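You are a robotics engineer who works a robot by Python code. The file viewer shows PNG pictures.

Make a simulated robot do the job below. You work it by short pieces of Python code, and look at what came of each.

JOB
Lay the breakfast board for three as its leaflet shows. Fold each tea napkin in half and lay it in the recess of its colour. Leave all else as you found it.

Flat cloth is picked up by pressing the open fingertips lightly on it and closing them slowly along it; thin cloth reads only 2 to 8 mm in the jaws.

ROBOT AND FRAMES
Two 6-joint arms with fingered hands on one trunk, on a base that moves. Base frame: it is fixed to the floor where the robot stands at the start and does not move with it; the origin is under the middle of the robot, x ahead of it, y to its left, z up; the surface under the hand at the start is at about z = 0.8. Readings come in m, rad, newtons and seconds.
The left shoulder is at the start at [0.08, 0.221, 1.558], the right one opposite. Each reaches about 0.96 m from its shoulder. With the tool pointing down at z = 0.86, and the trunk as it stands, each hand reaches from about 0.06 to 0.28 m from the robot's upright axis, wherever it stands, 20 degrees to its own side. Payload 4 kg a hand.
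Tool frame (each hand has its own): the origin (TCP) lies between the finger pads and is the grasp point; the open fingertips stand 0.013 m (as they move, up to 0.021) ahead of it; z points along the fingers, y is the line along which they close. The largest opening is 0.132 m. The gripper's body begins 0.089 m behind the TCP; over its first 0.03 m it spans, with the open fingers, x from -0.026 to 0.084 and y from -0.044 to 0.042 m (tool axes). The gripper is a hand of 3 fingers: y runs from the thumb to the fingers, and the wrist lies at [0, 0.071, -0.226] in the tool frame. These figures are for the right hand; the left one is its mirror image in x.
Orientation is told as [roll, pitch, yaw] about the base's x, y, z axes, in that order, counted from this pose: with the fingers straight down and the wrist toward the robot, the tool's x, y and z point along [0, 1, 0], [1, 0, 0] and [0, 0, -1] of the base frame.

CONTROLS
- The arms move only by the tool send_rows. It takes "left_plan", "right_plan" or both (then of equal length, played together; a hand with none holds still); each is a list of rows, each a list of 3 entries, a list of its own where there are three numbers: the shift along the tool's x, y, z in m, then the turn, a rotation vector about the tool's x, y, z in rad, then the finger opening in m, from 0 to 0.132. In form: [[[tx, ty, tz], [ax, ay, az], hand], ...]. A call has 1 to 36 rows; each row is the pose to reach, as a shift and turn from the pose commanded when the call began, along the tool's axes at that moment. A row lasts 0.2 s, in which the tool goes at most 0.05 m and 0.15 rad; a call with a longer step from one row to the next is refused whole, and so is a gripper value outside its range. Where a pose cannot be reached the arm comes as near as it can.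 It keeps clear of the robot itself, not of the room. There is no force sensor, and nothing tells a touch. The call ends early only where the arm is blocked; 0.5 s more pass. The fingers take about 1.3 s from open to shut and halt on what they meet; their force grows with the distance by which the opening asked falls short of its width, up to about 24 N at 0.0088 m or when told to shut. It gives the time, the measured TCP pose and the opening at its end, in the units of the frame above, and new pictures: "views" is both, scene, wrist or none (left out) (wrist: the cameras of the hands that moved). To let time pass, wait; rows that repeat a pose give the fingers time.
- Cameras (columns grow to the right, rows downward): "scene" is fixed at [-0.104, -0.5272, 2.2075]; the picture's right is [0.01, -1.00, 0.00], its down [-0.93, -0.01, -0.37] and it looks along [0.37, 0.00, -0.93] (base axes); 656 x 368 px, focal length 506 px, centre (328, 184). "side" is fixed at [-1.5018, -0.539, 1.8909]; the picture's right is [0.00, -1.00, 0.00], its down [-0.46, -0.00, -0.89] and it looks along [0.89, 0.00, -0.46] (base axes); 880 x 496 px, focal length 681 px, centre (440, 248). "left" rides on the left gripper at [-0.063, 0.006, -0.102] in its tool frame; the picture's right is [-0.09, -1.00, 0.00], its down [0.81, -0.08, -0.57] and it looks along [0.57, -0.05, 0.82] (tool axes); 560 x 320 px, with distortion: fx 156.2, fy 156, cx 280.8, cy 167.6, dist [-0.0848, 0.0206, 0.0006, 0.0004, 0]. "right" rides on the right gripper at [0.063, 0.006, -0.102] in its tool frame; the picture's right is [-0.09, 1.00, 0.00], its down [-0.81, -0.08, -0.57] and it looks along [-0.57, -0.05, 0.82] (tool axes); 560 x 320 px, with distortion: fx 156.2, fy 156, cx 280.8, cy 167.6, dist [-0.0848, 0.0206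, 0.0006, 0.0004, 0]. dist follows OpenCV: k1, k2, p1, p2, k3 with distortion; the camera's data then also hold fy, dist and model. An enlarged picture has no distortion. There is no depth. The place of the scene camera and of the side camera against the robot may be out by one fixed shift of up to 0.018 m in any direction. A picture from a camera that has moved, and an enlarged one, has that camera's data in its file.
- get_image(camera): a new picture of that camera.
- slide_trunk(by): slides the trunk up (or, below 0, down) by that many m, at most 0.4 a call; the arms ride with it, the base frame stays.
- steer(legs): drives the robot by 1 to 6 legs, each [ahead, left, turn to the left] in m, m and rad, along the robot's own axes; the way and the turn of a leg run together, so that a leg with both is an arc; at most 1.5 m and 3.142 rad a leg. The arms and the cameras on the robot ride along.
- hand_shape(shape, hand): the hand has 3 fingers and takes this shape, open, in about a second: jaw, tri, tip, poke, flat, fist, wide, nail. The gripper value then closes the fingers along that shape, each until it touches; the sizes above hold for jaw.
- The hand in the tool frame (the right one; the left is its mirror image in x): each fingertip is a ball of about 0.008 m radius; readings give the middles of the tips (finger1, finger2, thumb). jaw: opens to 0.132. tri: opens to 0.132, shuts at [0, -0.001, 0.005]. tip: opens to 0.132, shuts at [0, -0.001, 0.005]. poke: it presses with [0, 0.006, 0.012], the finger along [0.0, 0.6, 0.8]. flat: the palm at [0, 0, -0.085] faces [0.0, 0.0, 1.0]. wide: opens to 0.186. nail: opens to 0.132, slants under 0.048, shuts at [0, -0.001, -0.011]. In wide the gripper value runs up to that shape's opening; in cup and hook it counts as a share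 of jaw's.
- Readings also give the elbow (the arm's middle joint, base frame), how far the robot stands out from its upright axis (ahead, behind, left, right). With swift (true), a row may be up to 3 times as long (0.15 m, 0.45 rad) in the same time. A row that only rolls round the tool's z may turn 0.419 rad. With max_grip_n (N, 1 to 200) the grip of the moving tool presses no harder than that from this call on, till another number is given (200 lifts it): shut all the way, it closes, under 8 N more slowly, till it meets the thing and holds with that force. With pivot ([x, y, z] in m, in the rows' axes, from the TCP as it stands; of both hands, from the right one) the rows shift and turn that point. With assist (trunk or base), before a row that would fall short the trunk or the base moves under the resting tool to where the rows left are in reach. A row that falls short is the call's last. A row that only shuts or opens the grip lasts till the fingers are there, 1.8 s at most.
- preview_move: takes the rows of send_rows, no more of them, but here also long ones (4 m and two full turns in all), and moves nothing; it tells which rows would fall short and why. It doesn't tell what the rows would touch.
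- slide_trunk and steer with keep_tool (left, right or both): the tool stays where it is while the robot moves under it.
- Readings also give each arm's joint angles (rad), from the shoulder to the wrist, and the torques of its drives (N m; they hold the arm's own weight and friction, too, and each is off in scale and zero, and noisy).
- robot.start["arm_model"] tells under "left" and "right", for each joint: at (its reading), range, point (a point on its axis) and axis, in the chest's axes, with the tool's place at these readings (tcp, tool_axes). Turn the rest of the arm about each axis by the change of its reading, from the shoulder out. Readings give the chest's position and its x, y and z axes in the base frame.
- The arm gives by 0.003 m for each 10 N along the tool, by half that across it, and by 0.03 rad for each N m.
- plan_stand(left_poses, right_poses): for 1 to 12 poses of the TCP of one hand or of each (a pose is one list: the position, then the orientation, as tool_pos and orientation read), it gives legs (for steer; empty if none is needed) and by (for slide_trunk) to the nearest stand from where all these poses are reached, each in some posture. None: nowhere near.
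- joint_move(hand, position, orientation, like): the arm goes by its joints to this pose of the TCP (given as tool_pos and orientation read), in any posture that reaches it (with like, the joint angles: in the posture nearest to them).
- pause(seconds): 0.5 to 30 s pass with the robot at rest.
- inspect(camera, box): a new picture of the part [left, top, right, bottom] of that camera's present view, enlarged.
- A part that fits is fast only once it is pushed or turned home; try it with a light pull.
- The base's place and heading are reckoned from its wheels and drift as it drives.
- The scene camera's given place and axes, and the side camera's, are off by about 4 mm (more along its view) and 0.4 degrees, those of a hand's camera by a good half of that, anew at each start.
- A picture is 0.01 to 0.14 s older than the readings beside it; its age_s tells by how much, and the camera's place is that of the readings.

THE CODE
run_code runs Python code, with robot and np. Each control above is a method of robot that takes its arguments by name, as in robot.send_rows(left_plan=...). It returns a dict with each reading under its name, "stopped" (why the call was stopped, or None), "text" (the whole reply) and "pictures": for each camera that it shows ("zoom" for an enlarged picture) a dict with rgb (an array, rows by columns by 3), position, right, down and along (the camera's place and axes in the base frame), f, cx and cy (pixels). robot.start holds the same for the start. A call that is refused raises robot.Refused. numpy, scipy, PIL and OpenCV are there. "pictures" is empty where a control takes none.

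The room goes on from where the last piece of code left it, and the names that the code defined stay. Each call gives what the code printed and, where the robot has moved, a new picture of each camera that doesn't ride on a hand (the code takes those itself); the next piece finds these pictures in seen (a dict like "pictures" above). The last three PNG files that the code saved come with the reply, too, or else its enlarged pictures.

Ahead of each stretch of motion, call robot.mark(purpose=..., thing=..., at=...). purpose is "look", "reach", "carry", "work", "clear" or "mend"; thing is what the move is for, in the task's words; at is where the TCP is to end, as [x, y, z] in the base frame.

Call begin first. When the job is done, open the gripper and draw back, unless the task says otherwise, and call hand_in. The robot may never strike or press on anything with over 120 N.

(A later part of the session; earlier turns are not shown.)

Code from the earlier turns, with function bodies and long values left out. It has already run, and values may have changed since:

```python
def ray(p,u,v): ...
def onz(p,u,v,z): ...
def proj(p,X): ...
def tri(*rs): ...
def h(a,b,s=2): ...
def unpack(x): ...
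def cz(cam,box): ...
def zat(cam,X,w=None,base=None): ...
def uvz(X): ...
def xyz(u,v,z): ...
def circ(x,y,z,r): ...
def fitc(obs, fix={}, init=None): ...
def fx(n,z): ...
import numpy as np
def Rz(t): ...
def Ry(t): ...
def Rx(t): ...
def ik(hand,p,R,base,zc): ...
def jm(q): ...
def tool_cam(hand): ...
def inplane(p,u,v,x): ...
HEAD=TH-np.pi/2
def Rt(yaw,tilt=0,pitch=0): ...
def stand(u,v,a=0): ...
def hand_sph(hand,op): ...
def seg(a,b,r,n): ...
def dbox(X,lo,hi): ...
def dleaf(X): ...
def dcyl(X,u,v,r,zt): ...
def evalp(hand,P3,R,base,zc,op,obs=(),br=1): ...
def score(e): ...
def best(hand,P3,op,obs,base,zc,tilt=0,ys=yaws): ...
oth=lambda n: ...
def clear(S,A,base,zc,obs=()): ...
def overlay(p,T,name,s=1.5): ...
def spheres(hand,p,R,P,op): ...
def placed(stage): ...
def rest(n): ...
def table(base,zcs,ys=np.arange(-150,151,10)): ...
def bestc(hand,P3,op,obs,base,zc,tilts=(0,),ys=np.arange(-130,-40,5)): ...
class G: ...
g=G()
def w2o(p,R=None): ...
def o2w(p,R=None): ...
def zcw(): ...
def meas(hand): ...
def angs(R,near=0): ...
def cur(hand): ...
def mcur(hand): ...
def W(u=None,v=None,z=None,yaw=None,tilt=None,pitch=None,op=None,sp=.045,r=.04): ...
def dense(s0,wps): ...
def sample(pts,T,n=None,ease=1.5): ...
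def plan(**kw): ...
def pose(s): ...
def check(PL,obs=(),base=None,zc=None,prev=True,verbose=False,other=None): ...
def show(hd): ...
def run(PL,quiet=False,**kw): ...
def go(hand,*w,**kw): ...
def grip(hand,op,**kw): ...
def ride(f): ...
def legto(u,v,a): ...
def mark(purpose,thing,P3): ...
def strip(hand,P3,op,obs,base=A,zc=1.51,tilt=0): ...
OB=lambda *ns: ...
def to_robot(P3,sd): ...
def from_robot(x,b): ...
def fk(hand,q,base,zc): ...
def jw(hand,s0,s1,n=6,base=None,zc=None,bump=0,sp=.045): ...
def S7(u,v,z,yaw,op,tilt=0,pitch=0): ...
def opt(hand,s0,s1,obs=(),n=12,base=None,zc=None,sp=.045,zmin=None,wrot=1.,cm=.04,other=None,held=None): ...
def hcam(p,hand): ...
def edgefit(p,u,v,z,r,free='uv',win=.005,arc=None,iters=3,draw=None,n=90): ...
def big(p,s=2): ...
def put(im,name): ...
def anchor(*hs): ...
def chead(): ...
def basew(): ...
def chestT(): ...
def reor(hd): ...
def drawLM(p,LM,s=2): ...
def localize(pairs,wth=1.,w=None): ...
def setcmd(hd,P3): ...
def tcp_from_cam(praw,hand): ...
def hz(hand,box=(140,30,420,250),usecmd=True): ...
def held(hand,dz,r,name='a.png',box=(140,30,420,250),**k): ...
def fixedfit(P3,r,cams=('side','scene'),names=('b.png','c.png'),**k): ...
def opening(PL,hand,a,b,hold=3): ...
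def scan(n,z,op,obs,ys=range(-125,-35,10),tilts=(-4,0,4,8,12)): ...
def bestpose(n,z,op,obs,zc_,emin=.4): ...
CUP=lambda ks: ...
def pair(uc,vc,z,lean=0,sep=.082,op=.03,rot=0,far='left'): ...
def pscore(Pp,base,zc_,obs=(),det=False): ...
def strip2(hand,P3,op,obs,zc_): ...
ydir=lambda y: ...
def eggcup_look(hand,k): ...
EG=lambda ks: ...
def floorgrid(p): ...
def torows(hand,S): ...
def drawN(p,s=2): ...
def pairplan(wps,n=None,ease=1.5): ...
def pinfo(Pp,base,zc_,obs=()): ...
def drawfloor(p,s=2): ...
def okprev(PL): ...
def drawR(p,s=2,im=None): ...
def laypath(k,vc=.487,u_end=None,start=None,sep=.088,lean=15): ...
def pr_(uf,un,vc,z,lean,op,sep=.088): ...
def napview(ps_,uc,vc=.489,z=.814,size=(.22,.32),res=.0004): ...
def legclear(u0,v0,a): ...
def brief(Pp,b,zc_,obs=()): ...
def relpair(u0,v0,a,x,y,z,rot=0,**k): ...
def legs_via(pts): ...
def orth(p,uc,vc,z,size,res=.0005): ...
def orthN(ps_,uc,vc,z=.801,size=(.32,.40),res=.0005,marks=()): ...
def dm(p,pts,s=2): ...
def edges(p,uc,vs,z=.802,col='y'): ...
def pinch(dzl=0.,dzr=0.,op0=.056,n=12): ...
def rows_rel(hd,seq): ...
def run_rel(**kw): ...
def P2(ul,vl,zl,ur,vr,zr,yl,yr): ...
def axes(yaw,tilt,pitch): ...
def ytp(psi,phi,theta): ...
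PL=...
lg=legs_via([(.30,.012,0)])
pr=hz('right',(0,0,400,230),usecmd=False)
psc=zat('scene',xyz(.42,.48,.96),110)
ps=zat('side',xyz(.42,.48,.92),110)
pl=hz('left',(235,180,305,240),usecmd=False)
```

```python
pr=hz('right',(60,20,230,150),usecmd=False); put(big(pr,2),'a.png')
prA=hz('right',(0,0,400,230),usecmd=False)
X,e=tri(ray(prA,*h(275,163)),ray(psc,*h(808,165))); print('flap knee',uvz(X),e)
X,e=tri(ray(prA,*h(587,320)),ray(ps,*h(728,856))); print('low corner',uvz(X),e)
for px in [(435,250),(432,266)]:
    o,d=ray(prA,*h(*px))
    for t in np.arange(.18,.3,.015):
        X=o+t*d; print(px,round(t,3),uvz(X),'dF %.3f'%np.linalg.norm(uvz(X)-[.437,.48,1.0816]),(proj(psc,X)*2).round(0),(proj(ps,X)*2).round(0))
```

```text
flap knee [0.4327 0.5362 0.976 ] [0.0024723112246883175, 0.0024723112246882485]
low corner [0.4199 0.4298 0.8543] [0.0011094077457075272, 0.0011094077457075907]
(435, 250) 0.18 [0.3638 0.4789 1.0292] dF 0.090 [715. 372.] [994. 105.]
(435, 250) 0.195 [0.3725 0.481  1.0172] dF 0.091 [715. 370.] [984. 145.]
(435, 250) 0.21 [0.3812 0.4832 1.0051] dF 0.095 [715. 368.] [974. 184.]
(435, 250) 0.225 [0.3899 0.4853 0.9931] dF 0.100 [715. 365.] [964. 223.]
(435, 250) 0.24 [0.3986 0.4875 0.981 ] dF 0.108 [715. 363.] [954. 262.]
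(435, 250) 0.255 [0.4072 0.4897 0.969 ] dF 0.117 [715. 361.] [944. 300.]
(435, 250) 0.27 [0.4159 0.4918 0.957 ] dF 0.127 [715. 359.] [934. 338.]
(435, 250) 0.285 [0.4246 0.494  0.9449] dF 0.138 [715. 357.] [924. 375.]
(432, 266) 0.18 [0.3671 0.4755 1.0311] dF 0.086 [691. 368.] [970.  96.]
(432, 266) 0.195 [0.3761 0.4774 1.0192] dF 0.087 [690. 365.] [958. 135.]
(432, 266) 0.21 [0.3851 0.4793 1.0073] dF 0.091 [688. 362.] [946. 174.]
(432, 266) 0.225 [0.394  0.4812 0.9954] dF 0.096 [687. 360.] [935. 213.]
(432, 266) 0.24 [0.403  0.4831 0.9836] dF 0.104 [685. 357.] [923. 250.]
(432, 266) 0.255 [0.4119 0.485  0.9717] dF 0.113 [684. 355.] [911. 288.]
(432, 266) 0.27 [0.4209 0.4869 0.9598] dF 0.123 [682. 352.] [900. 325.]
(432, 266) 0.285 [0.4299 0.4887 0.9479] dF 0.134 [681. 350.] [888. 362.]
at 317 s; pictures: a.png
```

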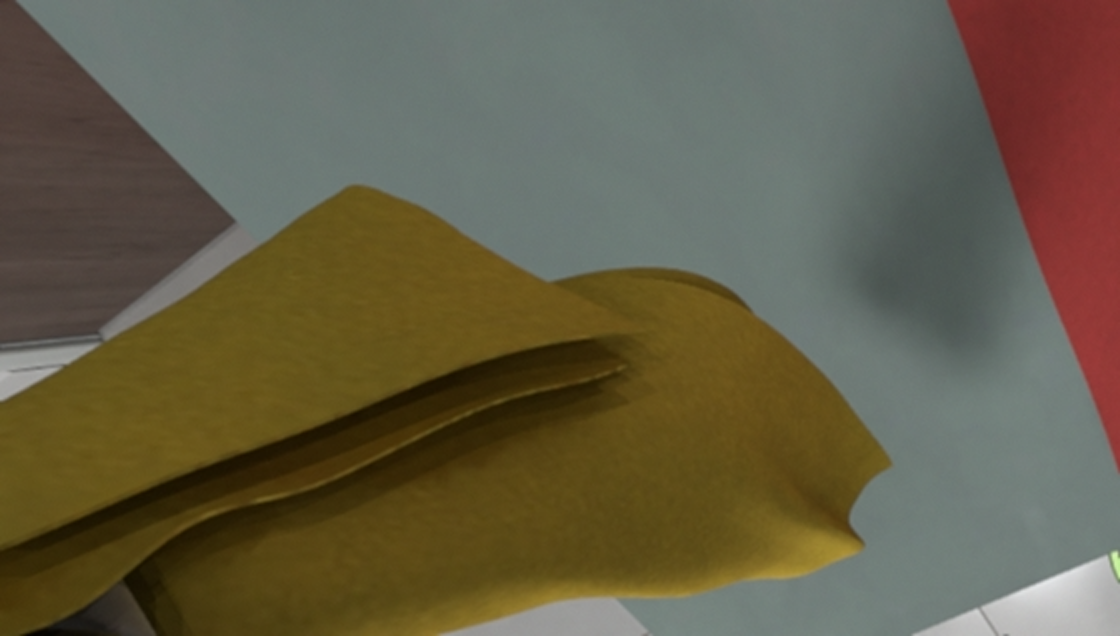

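```python
prB=pr
for nm,rs in [('R corner',[ray(prB,*h(891,463)),ray(ps,*h(728,856))]),
              ('K1 r/side',[ray(prB,*h(864,546)),ray(ps,*h(582,741))]),
              ('K1 r/left',[ray(prB,*h(864,546)),ray(pl,*h(680,303))])]:
    X,e=tri(*rs); print(nm,uvz(X),np.round(e,4))
hem=[(680,303),(610,322),(545,330),(490,320),(460,293),(485,240),(460,207),(420,197),(375,190),(385,165),(347,110)]
for z in (.87,.885):
    H=np.array([uvz(onz(pl,*h(*p),z)) for p in hem]); print(z); print(np.c_[H,np.r_[0,np.cumsum(np.linalg.norm(np.diff(H,axis=0),axis=1))],np.linalg.norm(H-[.437,.48,1.078],axis=1)].round(3))
o,d=ray(ps,*h(800,840))
for t in (2.12,2.14,2.16,2.18,2.2,2.22): print(t,uvz(o+t*d),(proj(pl,o+t*d)*2).round(0))
print(uvz(ray(ps,*h(728,856))[0]))
pl2=hz('left',(225,150,325,240),usecmd=False); put(big(pl2,2),'a.png')
```

```text
R corner [0.4221 0.4296 0.8541] [0.0025 0.0025]
K1 r/side [0.4397 0.4076 0.8833] [0.0031 0.0031]
K1 r/left [0.4446 0.4056 0.8799] [0.0007 0.0007]
0.87
[[0.444 0.404 0.87  0.    0.221]
 [0.459 0.404 0.87  0.015 0.223]
 [0.472 0.405 0.87  0.028 0.224]
 [0.482 0.41  0.87  0.039 0.224]
 [0.487 0.417 0.87  0.047 0.223]
 [0.48  0.426 0.87  0.059 0.219]
 [0.483 0.433 0.87  0.067 0.218]
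 [0.491 0.437 0.87  0.075 0.219]
 [0.499 0.44  0.87  0.084 0.221]
 [0.496 0.445 0.87  0.09  0.219]
 [0.501 0.457 0.87  0.103 0.219]]
0.885
[[0.445 0.407 0.885 0.    0.206]
 [0.459 0.407 0.885 0.014 0.208]
 [0.471 0.408 0.885 0.026 0.209]
 [0.481 0.413 0.885 0.037 0.209]
 [0.485 0.419 0.885 0.045 0.208]
 [0.479 0.428 0.885 0.056 0.204]
 [0.482 0.435 0.885 0.064 0.203]
 [0.489 0.438 0.885 0.072 0.204]
 [0.497 0.442 0.885 0.08  0.206]
 [0.494 0.446 0.885 0.086 0.204]
 [0.499 0.458 0.885 0.098 0.204]]
2.12 [0.2044 0.3192 0.971 ] [2444.  624.]
2.14 [0.2199 0.3285 0.9624] [2269.  566.]
2.16 [0.2354 0.3378 0.9538] [2105.  511.]
2.18 [0.2509 0.3471 0.9452] [1952.  460.]
2.2 [0.2663 0.3564 0.9366] [1808.  412.]
2.22 [0.2818 0.3657 0.928 ] [1672.  367.]
[-1.4356 -0.6678  1.8822]
at 317 s; pictures: a.png
```

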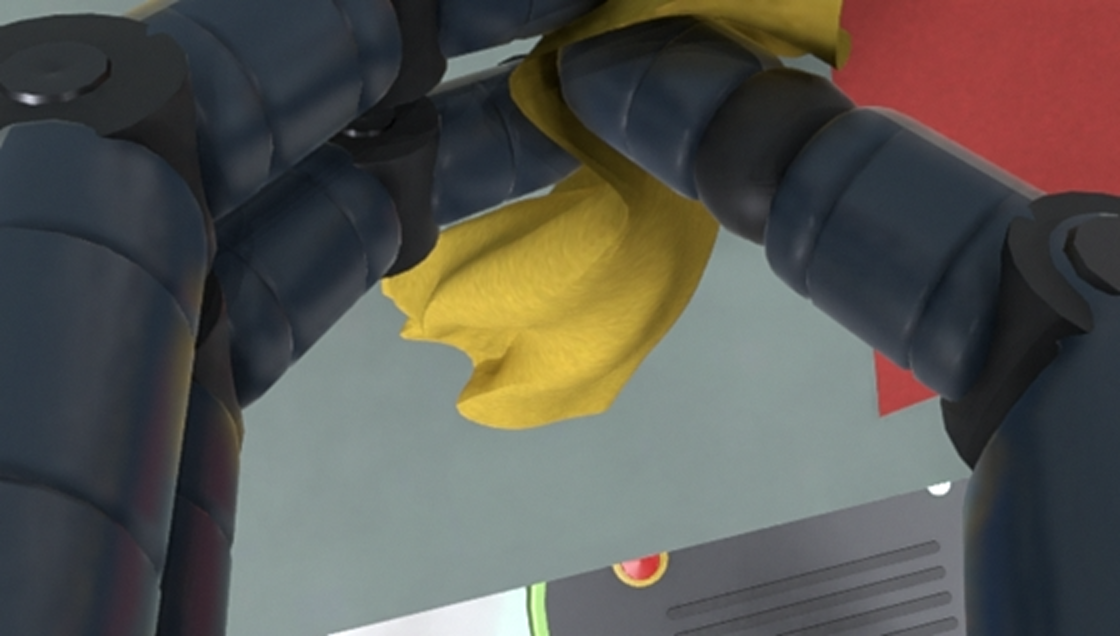

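```python
b=basew(); bu,bv=uvz([b[0],b[1],0])[:2]; ba=np.degrees(b[2]-HEAD); B=stand(bu,bv,ba)
Lc=cur('left'); print(Lc)
C=np.array([.407,.497,.985])
def tooluv(yaw,tilt,pitch):
    R=Rt(yaw,tilt,pitch); o=uvz([0,0,0]); return np.array([uvz(R[:,i])-o for i in range(3)]).T
for yaw in (-45,-60,-75,-90):
    for tl in (65,80,95):
        A=tooluv(yaw,tl,0); s=''
        for back in (.09,0):
            P=C-back*A[:,2]
            o=pinfo({'left':Lc,'right':S7(*P,yaw,.04,tl,0)},B,zcw())
            s+='   --' if o is None else '   s%d aa%d q%s'%(1000*score(o[2]['right']),o[1]*1000,o[2]['right'][0].round(1))
        print(yaw,tl,s)
```

```text
[  0.4369   0.4795   1.0781  73.2715 -40.       0.       0.    ]
-45 65    s45 aa78 q[-0.3 -0.3  2.   1.2 -1.3  0.6]   s40 aa36 q[-0.4 -0.1  1.8  1.2 -1.2  0.5]
-45 80    s46 aa95 q[-0.2 -0.3  1.9  1.4 -1.3  0.1]   s39 aa60 q[-0.4 -0.1  1.6  1.5 -1.1  0.1]
-45 95    s11 aa111 q[-0.2 -0.3  1.6  1.7 -1.3 -0.4]   s17 aa63 q[-0.4 -0.1  1.4  1.8 -1.2 -0.4]
-60 65    s50 aa72 q[-0.5 -0.4  2.1  1.  -0.9  0.8]   s45 aa23 q[-0.5 -0.2  1.8  1.  -0.8  0.7]
-60 80    s50 aa90 q[-0.5 -0.4  1.9  1.5 -0.7  0.1]   s49 aa48 q[-0.5 -0.2  1.7  1.5 -0.7  0.1]
-60 95    s50 aa105 q[-0.5 -0.4  1.6  2.  -0.8 -0.6]   s18 aa64 q[-0.5 -0.2  1.5  2.  -0.7 -0.5]
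-75 65    s50 aa51 q[-0.9 -0.4  2.1  0.3 -0.5  1.6]   s50 aa10 q[-0.7 -0.2  1.8  0.6 -0.5  1.2]
-75 80    s-25 aa82 q[-0.9 -0.4  1.9  0.7 -0.1  1. ]   s23 aa37 q[-0.7 -0.2  1.7  1.3 -0.2  0.3]
-75 95    s-64 aa98 q[-0.9 -0.4  1.6  3.1 -0.4 -1.6]   s38 aa64 q[-0.7 -0.2  1.5  2.5 -0.4 -1. ]
-90 65    s50 aa27 q[-1.1 -0.3  2.  -0.6 -0.6  2.5]   s49 aa-1 q[-0.9 -0.1  1.8 -0.3 -0.4  2.2]
-90 80    s-27 aa66 q[-1.2 -0.3  1.8 -1.4 -0.5  3.1]   s0 aa27 q[-0.9 -0.2  1.6 -1.3 -0.2  3. ]
-90 95    s50 aa91 q[-1.2 -0.2  1.5 -2.1 -0.6 -2.6]   s43 aa59 q[-0.9 -0.1  1.4 -2.5 -0.4 -2.2]
at 317 s; pictures: none, as the robot has not moved
```

```python
A=tooluv(-60,80,0); P=C-.08*A[:,2]
PL=plan(right=[W(*P,-60,80,0,.04)])
assert okprev(PL)
mark('reach','yellow tea napkin',tuple(C))
r=run(PL)
pr=hz('right',(170,60,390,230),usecmd=False); put(big(pr,2),'a.png')
psc=zat('scene',xyz(.41,.49,.99),110); put(big(psc,2),'b.png')
ps=zat('side',xyz(.41,.49,.99),110); put(big(ps,2),'c.png')
```

```text
right 14 rows {'wall': (502, 1), 'leaf': (241, 14), 'table': (96, 14), 'col': (40, 3), 'obj': (503, 14)} jm [1.16 0.7  0.22 1.4  0.26 0.47] |q6|min 0.61 dq 0.38
arm-arm 64 mm row 4
preview: every row is in reach
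right meas [  0.3666   0.4306   0.9976 -61.1967  79.8105   1.2956   0.0389] err [-0.001   0.0018 -0.0013 -1.1967 -0.1895  1.2956] 
   tips [[0.0125, 0.0284, 0.0047], [-0.0123, 0.0278, 0.0065], [0.0, -0.0299, 0.0052]] q [-0.555, -0.421, 0.0, 1.883, 1.497, -0.67, 0.108] zc 1.4679
at 321 s; pictures: scene, side, a.png, b.png, c.png
```

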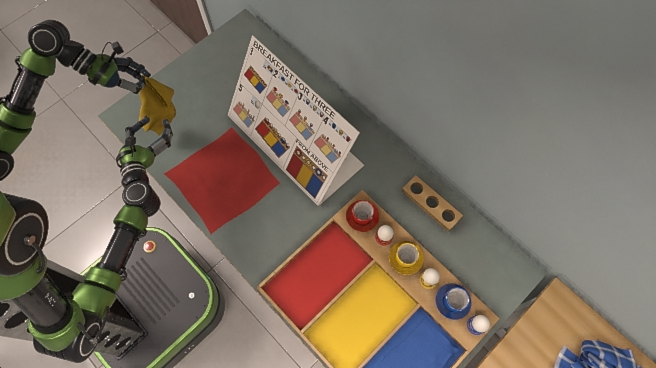

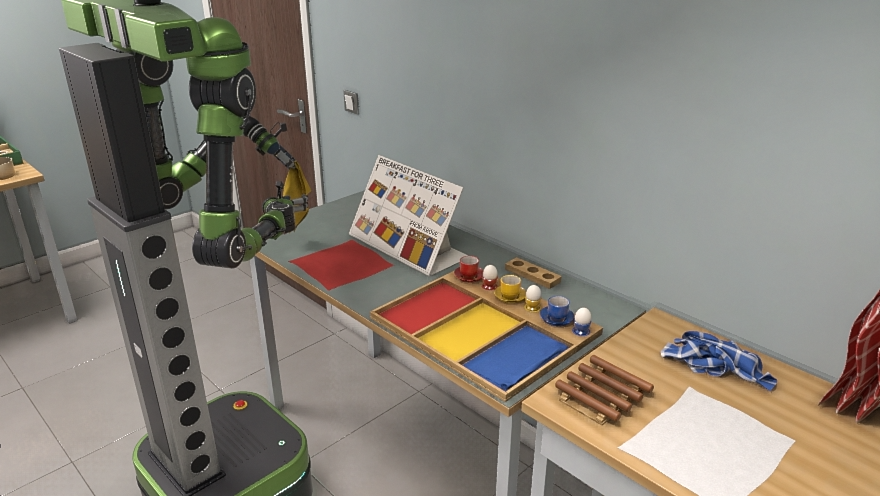

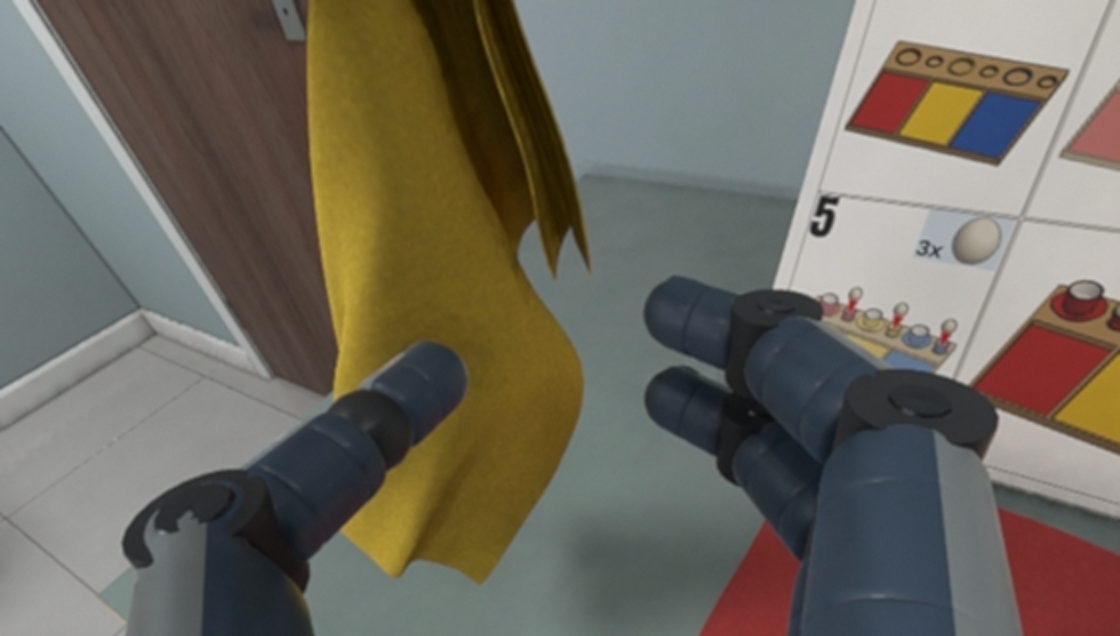

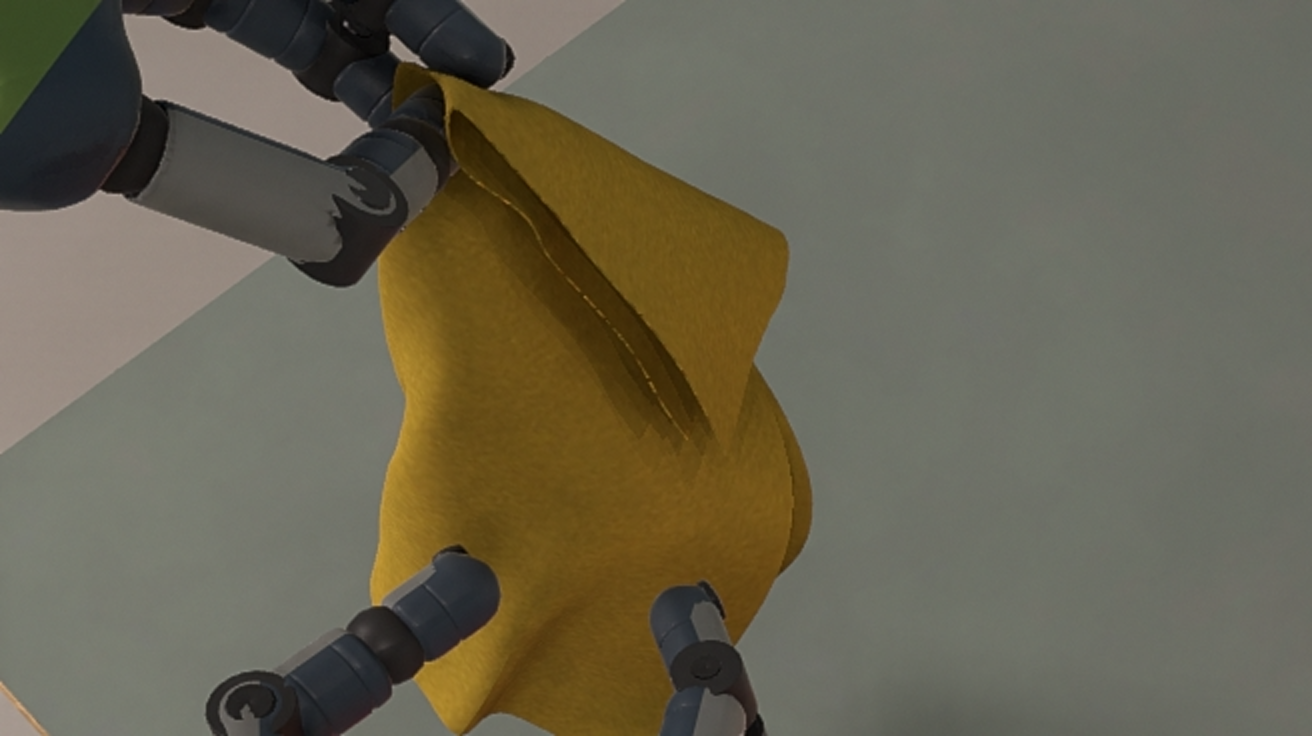

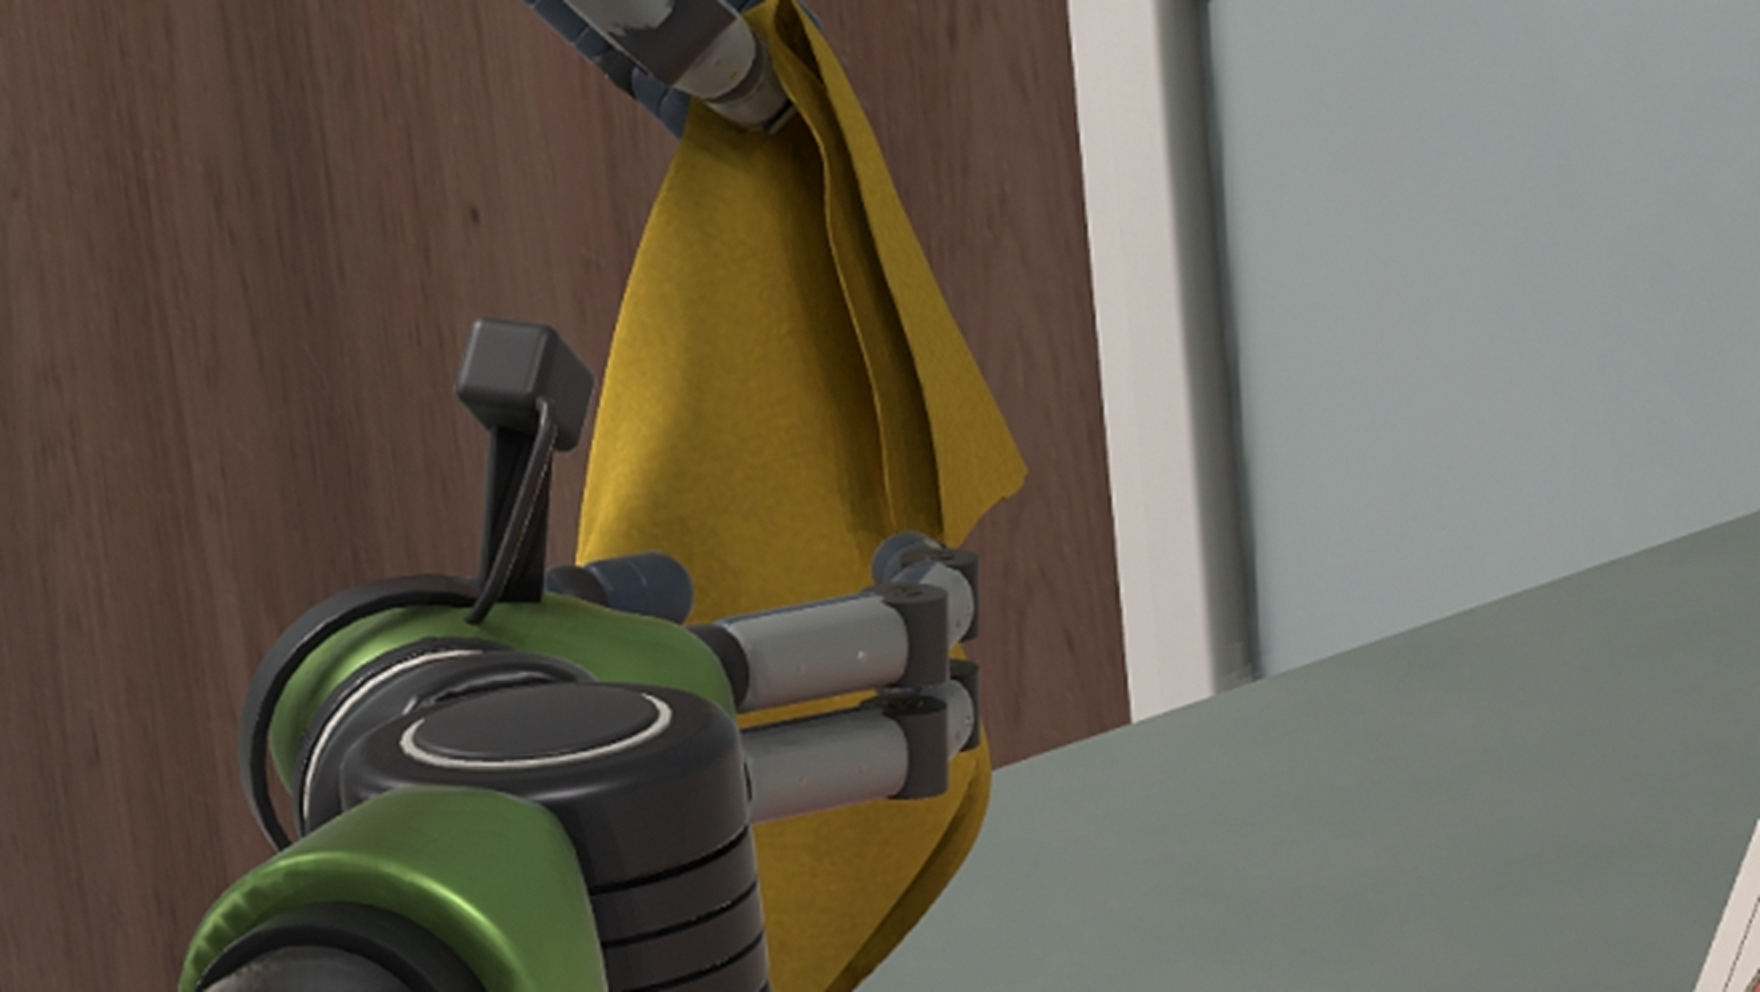

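```python
Ci,e=tri(ray(pr,*h(555,279)),ray(prB,*h(626,369))); print('inner',uvz(Ci),e)
Co,e=tri(ray(pr,*h(591,271)),ray(prB,*h(650,333))); print('outer',uvz(Co),e)
X,e=tri(ray(pr,*h(555,279)),ray(psc,*h(690,445))); print('inner sc',uvz(X),e)
X,e=tri(ray(pr,*h(591,271)),ray(psc,*h(724,452))); print('outer sc',uvz(X),e)
X,e=tri(ray(ps,*h(1026,470)),ray(psc,*h(787,238))); print('knee',uvz(X),e)
X,e=tri(ray(ps,*h(790,2)),ray(psc,*h(450,105))); print('fold end',uvz(X),e)
m=mcur('right'); A=tooluv(*m[3:6]); 
for nm,X in (('in',Ci),('out',Co)): print(nm,'tool',(A.T@(uvz(X)-m[:3])).round(4))
print('knee tool',(A.T@(np.array([.4327,.5362,.976])-m[:3])).round(4),'fold end',(A.T@(uvz(X)-m[:3])).round(4))
```

```text
inner [0.3994 0.4819 0.9868] [0.0018242198571616689, 0.0018242198571618252]
outer [0.3867 0.4848 0.99  ] [0.0007407263791711792, 0.0007407263791712238]
inner sc [0.398  0.4852 0.9825] [0.002126928316261649, 0.0021269283162615223]
outer sc [0.3876 0.4894 0.9858] [0.0011952587471954336, 0.0011952587471954065]
knee [0.4261 0.5369 0.9804] [0.00019964036196208862, 0.00019964036196199215]
fold end [0.4157 0.4826 1.1036] [0.0012332930136385782, 0.0012332930136386235]
in tool [ 0.0001 -0.0026  0.0618]
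out tool [0.0026 0.0098 0.0575]
knee tool [ 0.0007 -0.0042  0.1264] fold end [0.0026 0.0098 0.0575]
at 321 s; pictures: none, as the robot has not moved
```

```python
c=cur('right'); T=m[:3]+A@np.array([.022,.002,.075]); T=T+(c[:3]-m[:3])
M1=c[:3]+(T-c[:3])*.45+A@np.array([.008,0,0])
PL=plan(right=[W(*M1,op=.033,sp=.02,r=.02),W(*T,op=.033,sp=.014)])
assert okprev(PL)
r=run(PL)
pr=hz('right',(200,90,360,210),usecmd=False); put(big(pr,2),'a.png')
psc=zat('scene',xyz(.41,.49,.99),110); put(big(psc,2),'b.png')
```

```text
right 7 rows {'wall': (449, 7), 'leaf': (189, 7), 'table': (93, 7), 'col': (52, 7), 'obj': (485, 7)} jm [1.32 0.74 0.67 1.41 1.31 2.76] |q6|min 0.68 dq 0.04
arm-arm 33 mm row 7
preview: every row is in reach
right meas [  0.4043   0.4976   1.005  -61.1967  79.8105   1.2956   0.0332] err [-0.0005  0.0006 -0.0023 -1.1967 -0.1895  1.2956] 
   tips [[0.0115, 0.024, 0.0058], [-0.0126, 0.0248, 0.0046], [-0.0006, -0.0246, 0.0035]] q [-0.539, -0.222, 0.0, 1.756, 1.412, -0.695, 0.216] zc 1.4686
at 324 s; pictures: scene, side, a.png, b.png
```

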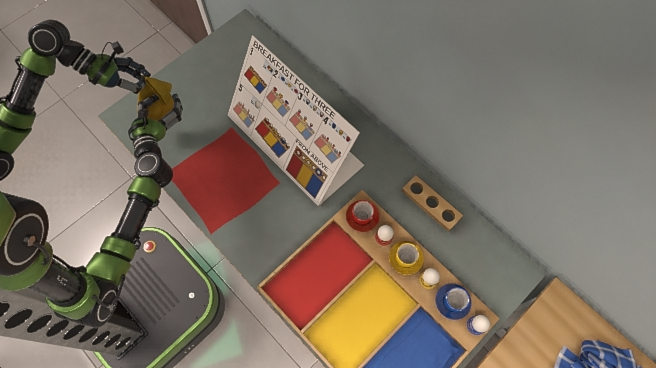

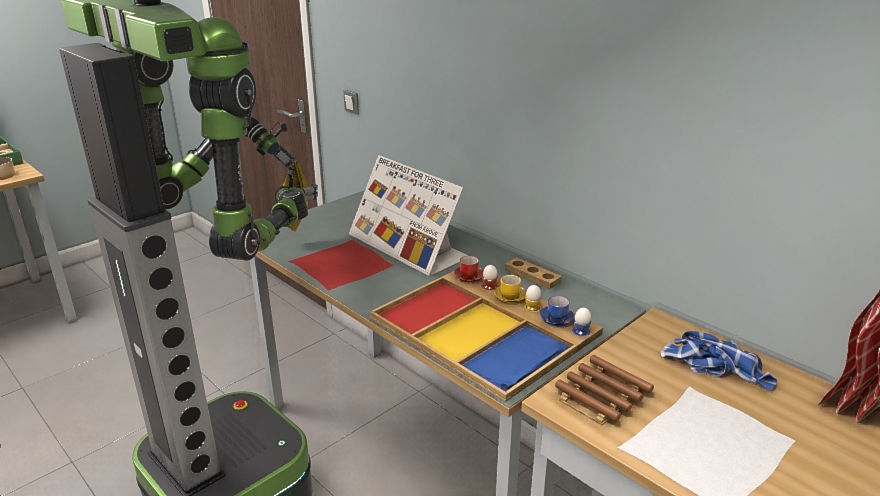

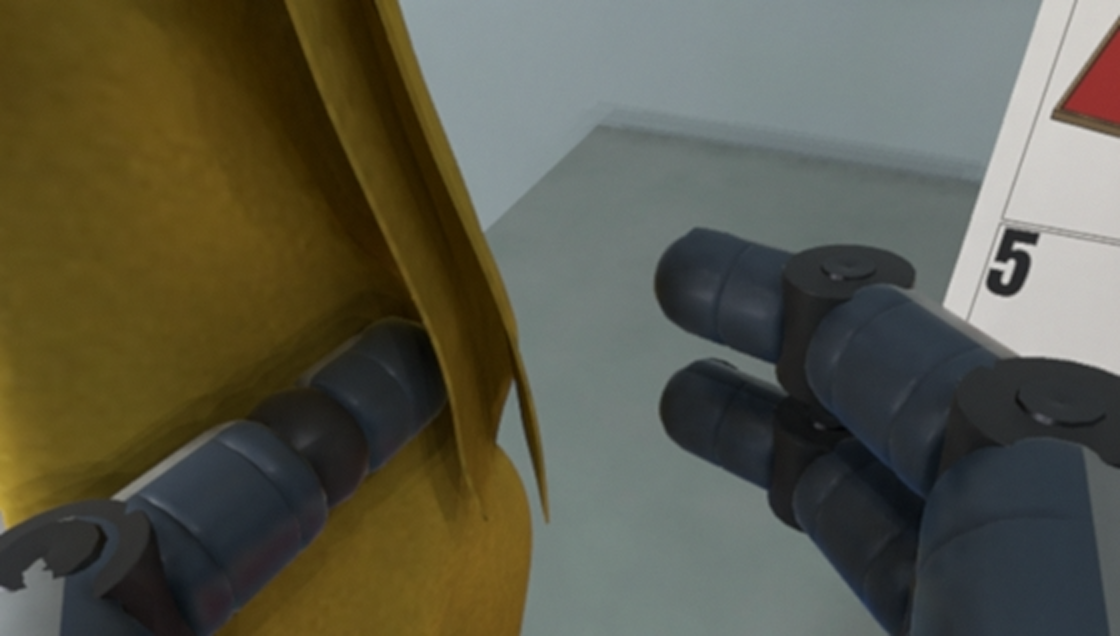

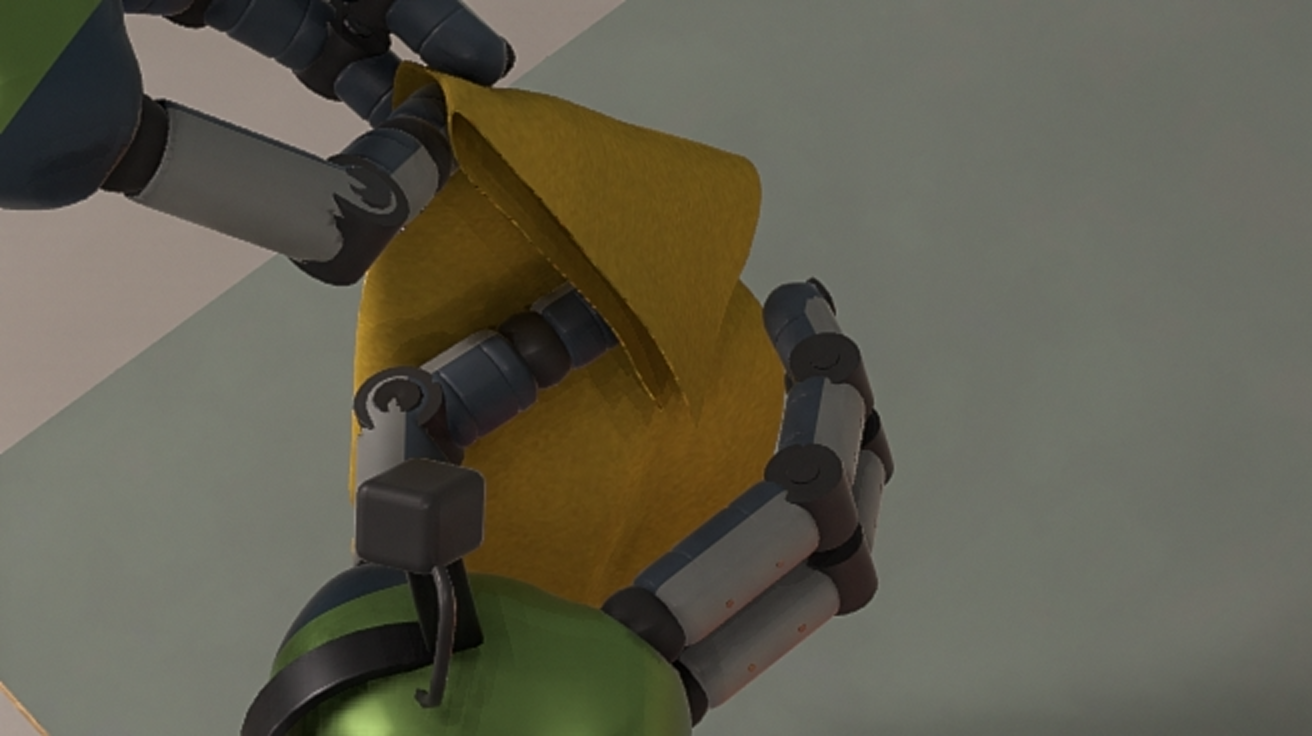

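```python
r=run_rel(right=[(0,0,0,o) for o in (.02,.01,0)])
print(r['right_fingertips'])
pr=hz('right',(200,90,360,210),usecmd=False); put(big(pr,2),'a.png')
psc=zat('scene',xyz(.41,.49,.99),110); put(big(psc,2),'b.png')
```

```text
right [  0.4043   0.4976   1.005  -61.1967  79.8105   1.2956   0.    ] [-0.04, 6.69, 0.65, 7.26, 0.51, 0.14, -0.02]
[[0.0122, 0.0064, 0.0075], [-0.0119, 0.0061, 0.0085], [0.0005, -0.0078, 0.0067]]
at 328 s; pictures: scene, side, a.png, b.png
```

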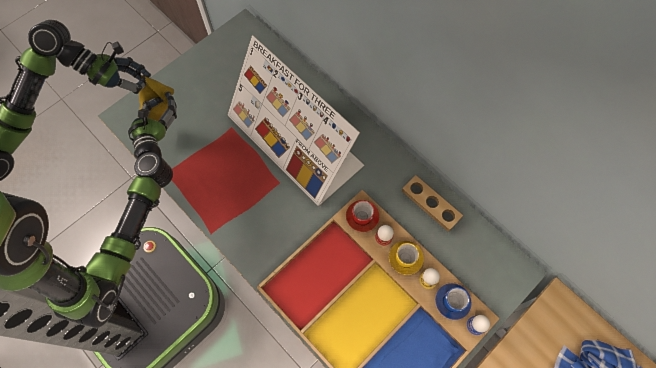

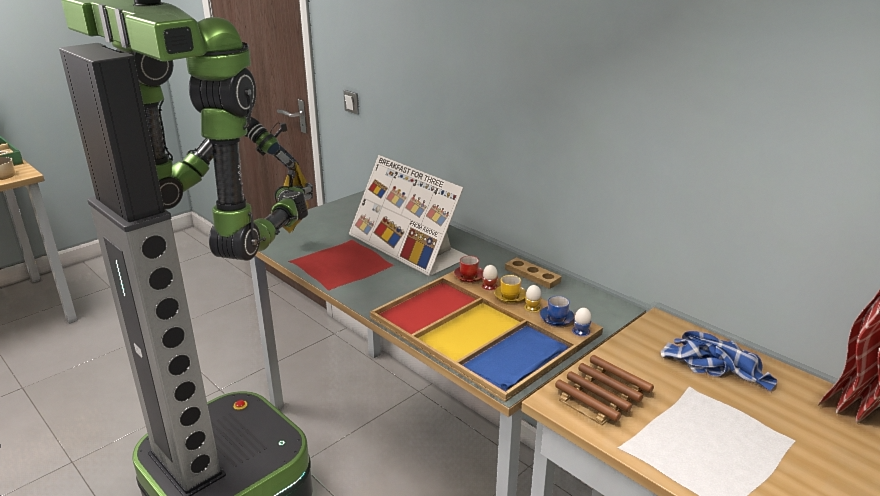

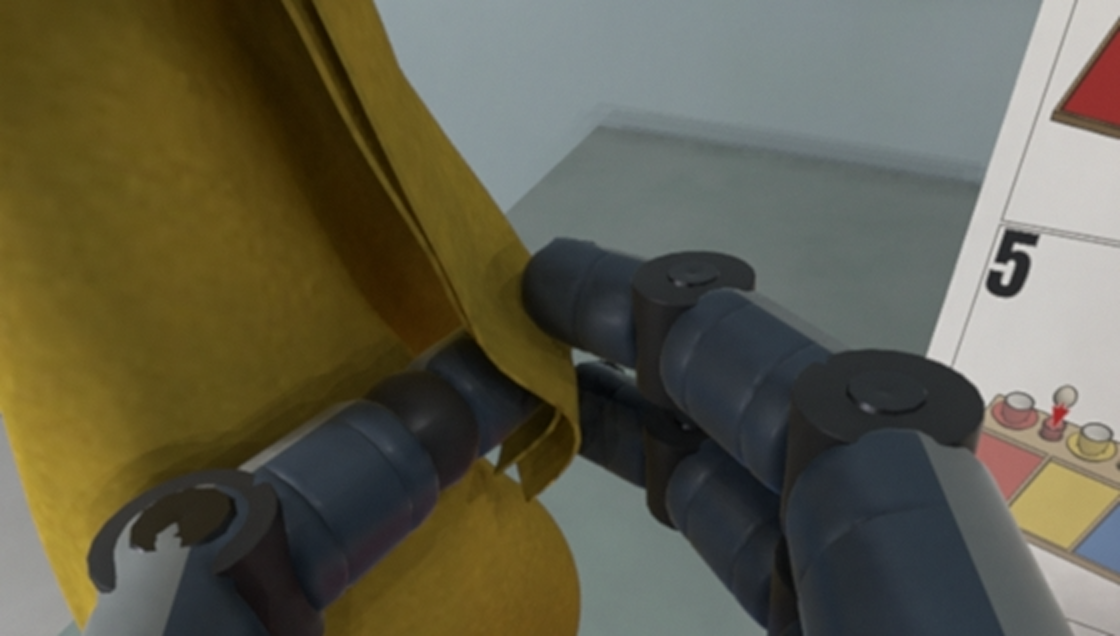

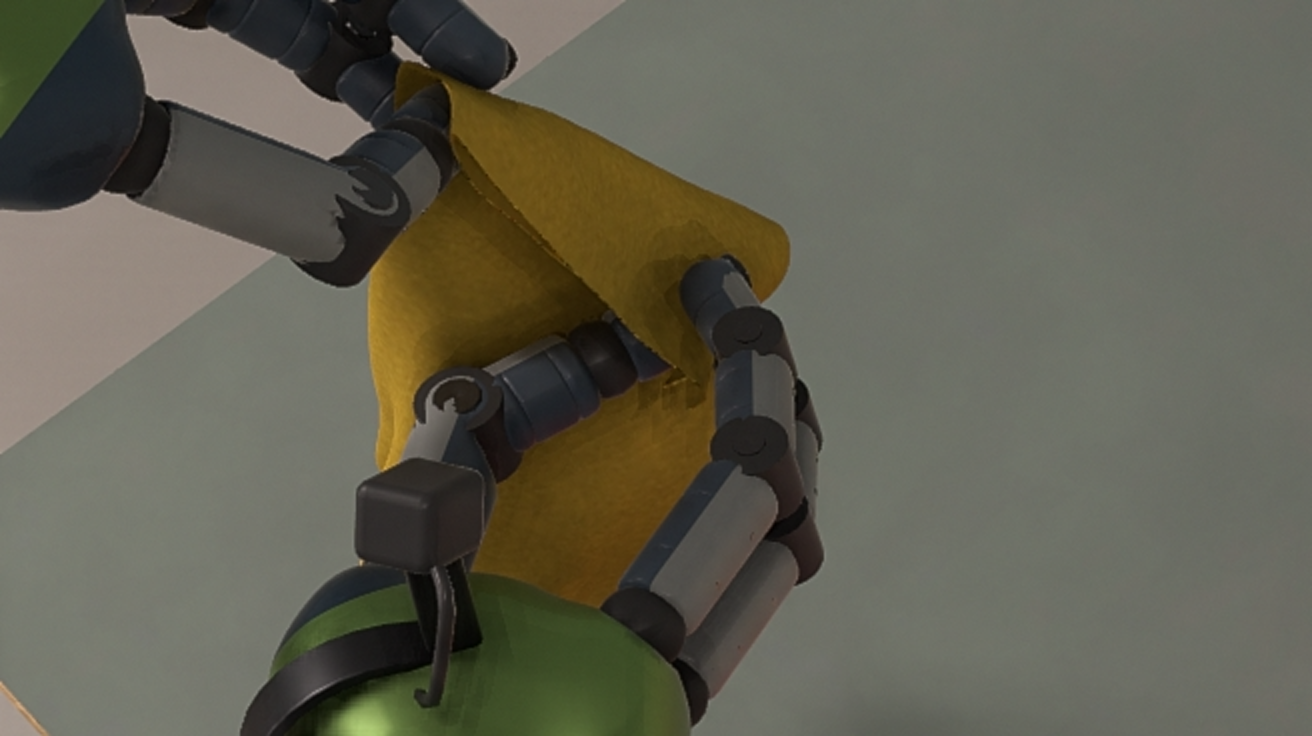

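```python
r=robot.pause(seconds=.5); g.st=r
print(r['right_opening'],r['right_fingertips'],r['left_opening'],r['left_fingertips'])
pr=hz('right',(235,125,315,190),usecmd=False); put(big(pr,2),'a.png')
```

```text
0.0 [[0.0126, 0.0032, 0.006], [-0.0116, 0.0065, 0.0063], [-0.0007, -0.0071, 0.0044]] 0.0077 [[-0.0114, 0.0065, 0.0024], [0.0117, 0.0086, 0.0034], [-0.0003, -0.0037, -0.0007]]
at 330 s; pictures: scene, side, a.png
```

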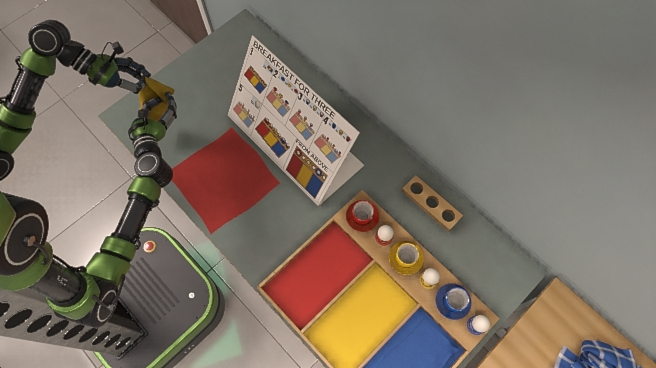

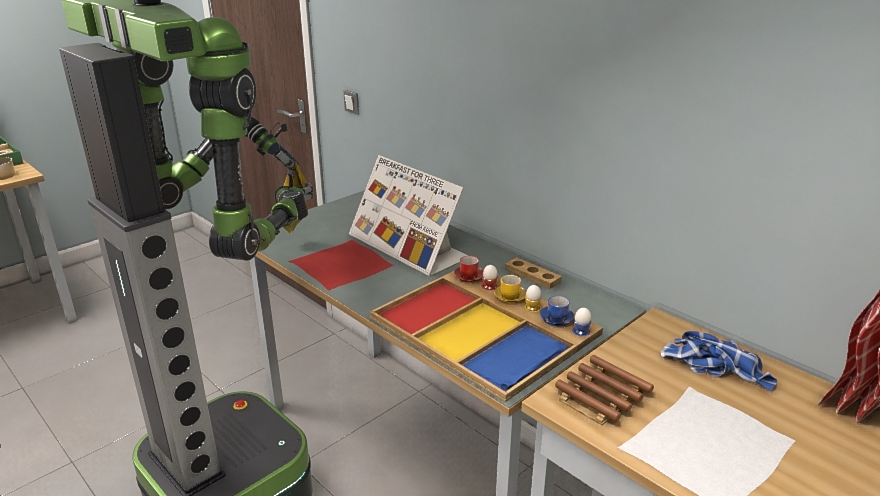

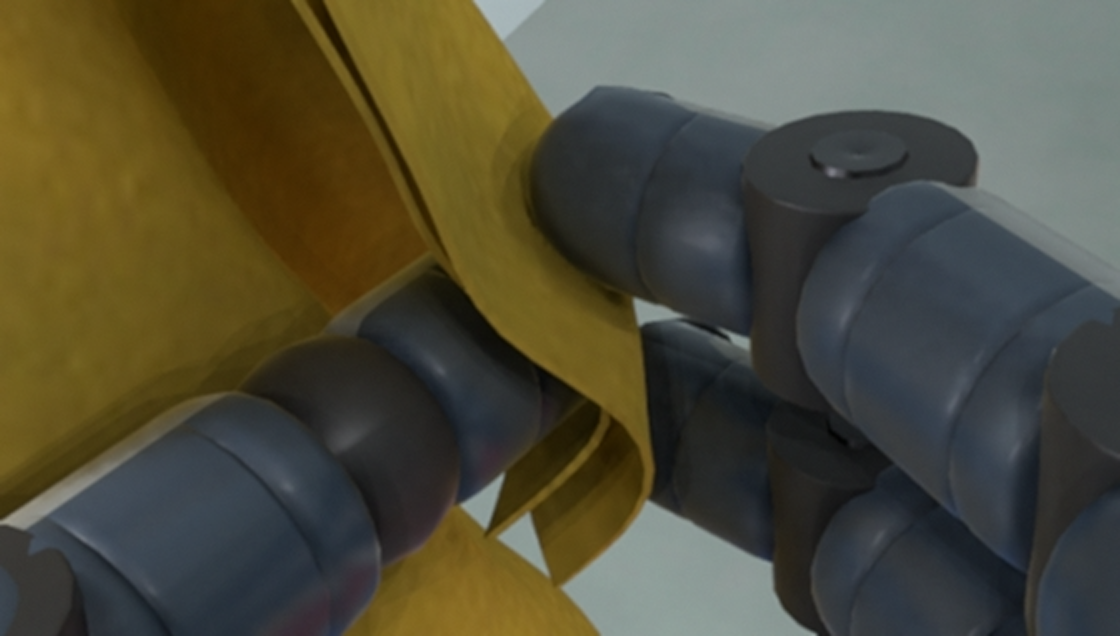

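```python
import inspect as _insp
print('L',mcur('left'),'\nR',mcur('right'))
print('Lc',cur('left'),'\nRc',cur('right'))
print(basew(), zcw())
ps=robot.get_image(camera='scene')['pictures']['scene']
pd=robot.get_image(camera='side')['pictures']['side']
from PIL import Image
Image.fromarray(ps['rgb']).resize((1312,736),Image.LANCZOS).save('a.png')
Image.fromarray(pd['rgb']).resize((1760,992),Image.LANCZOS).save('b.png')
```

```text
L [  0.4377   0.4813   1.0805  72.8713 -39.7629  -0.2981   0.0077] 
R [  0.4043   0.4975   1.0051 -61.1967  79.8105   1.2956   0.    ]
Lc [  0.4369   0.4795   1.0781  73.2715 -40.       0.       0.    ] 
Rc [  0.4048   0.497    1.0073 -60.      80.       0.       0.    ]
(np.float64(0.22134325813689446), np.float64(0.2050833645457302), np.float64(-0.7892976140371716)) 1.4646
at 330 s; pictures: a.png, b.png
```

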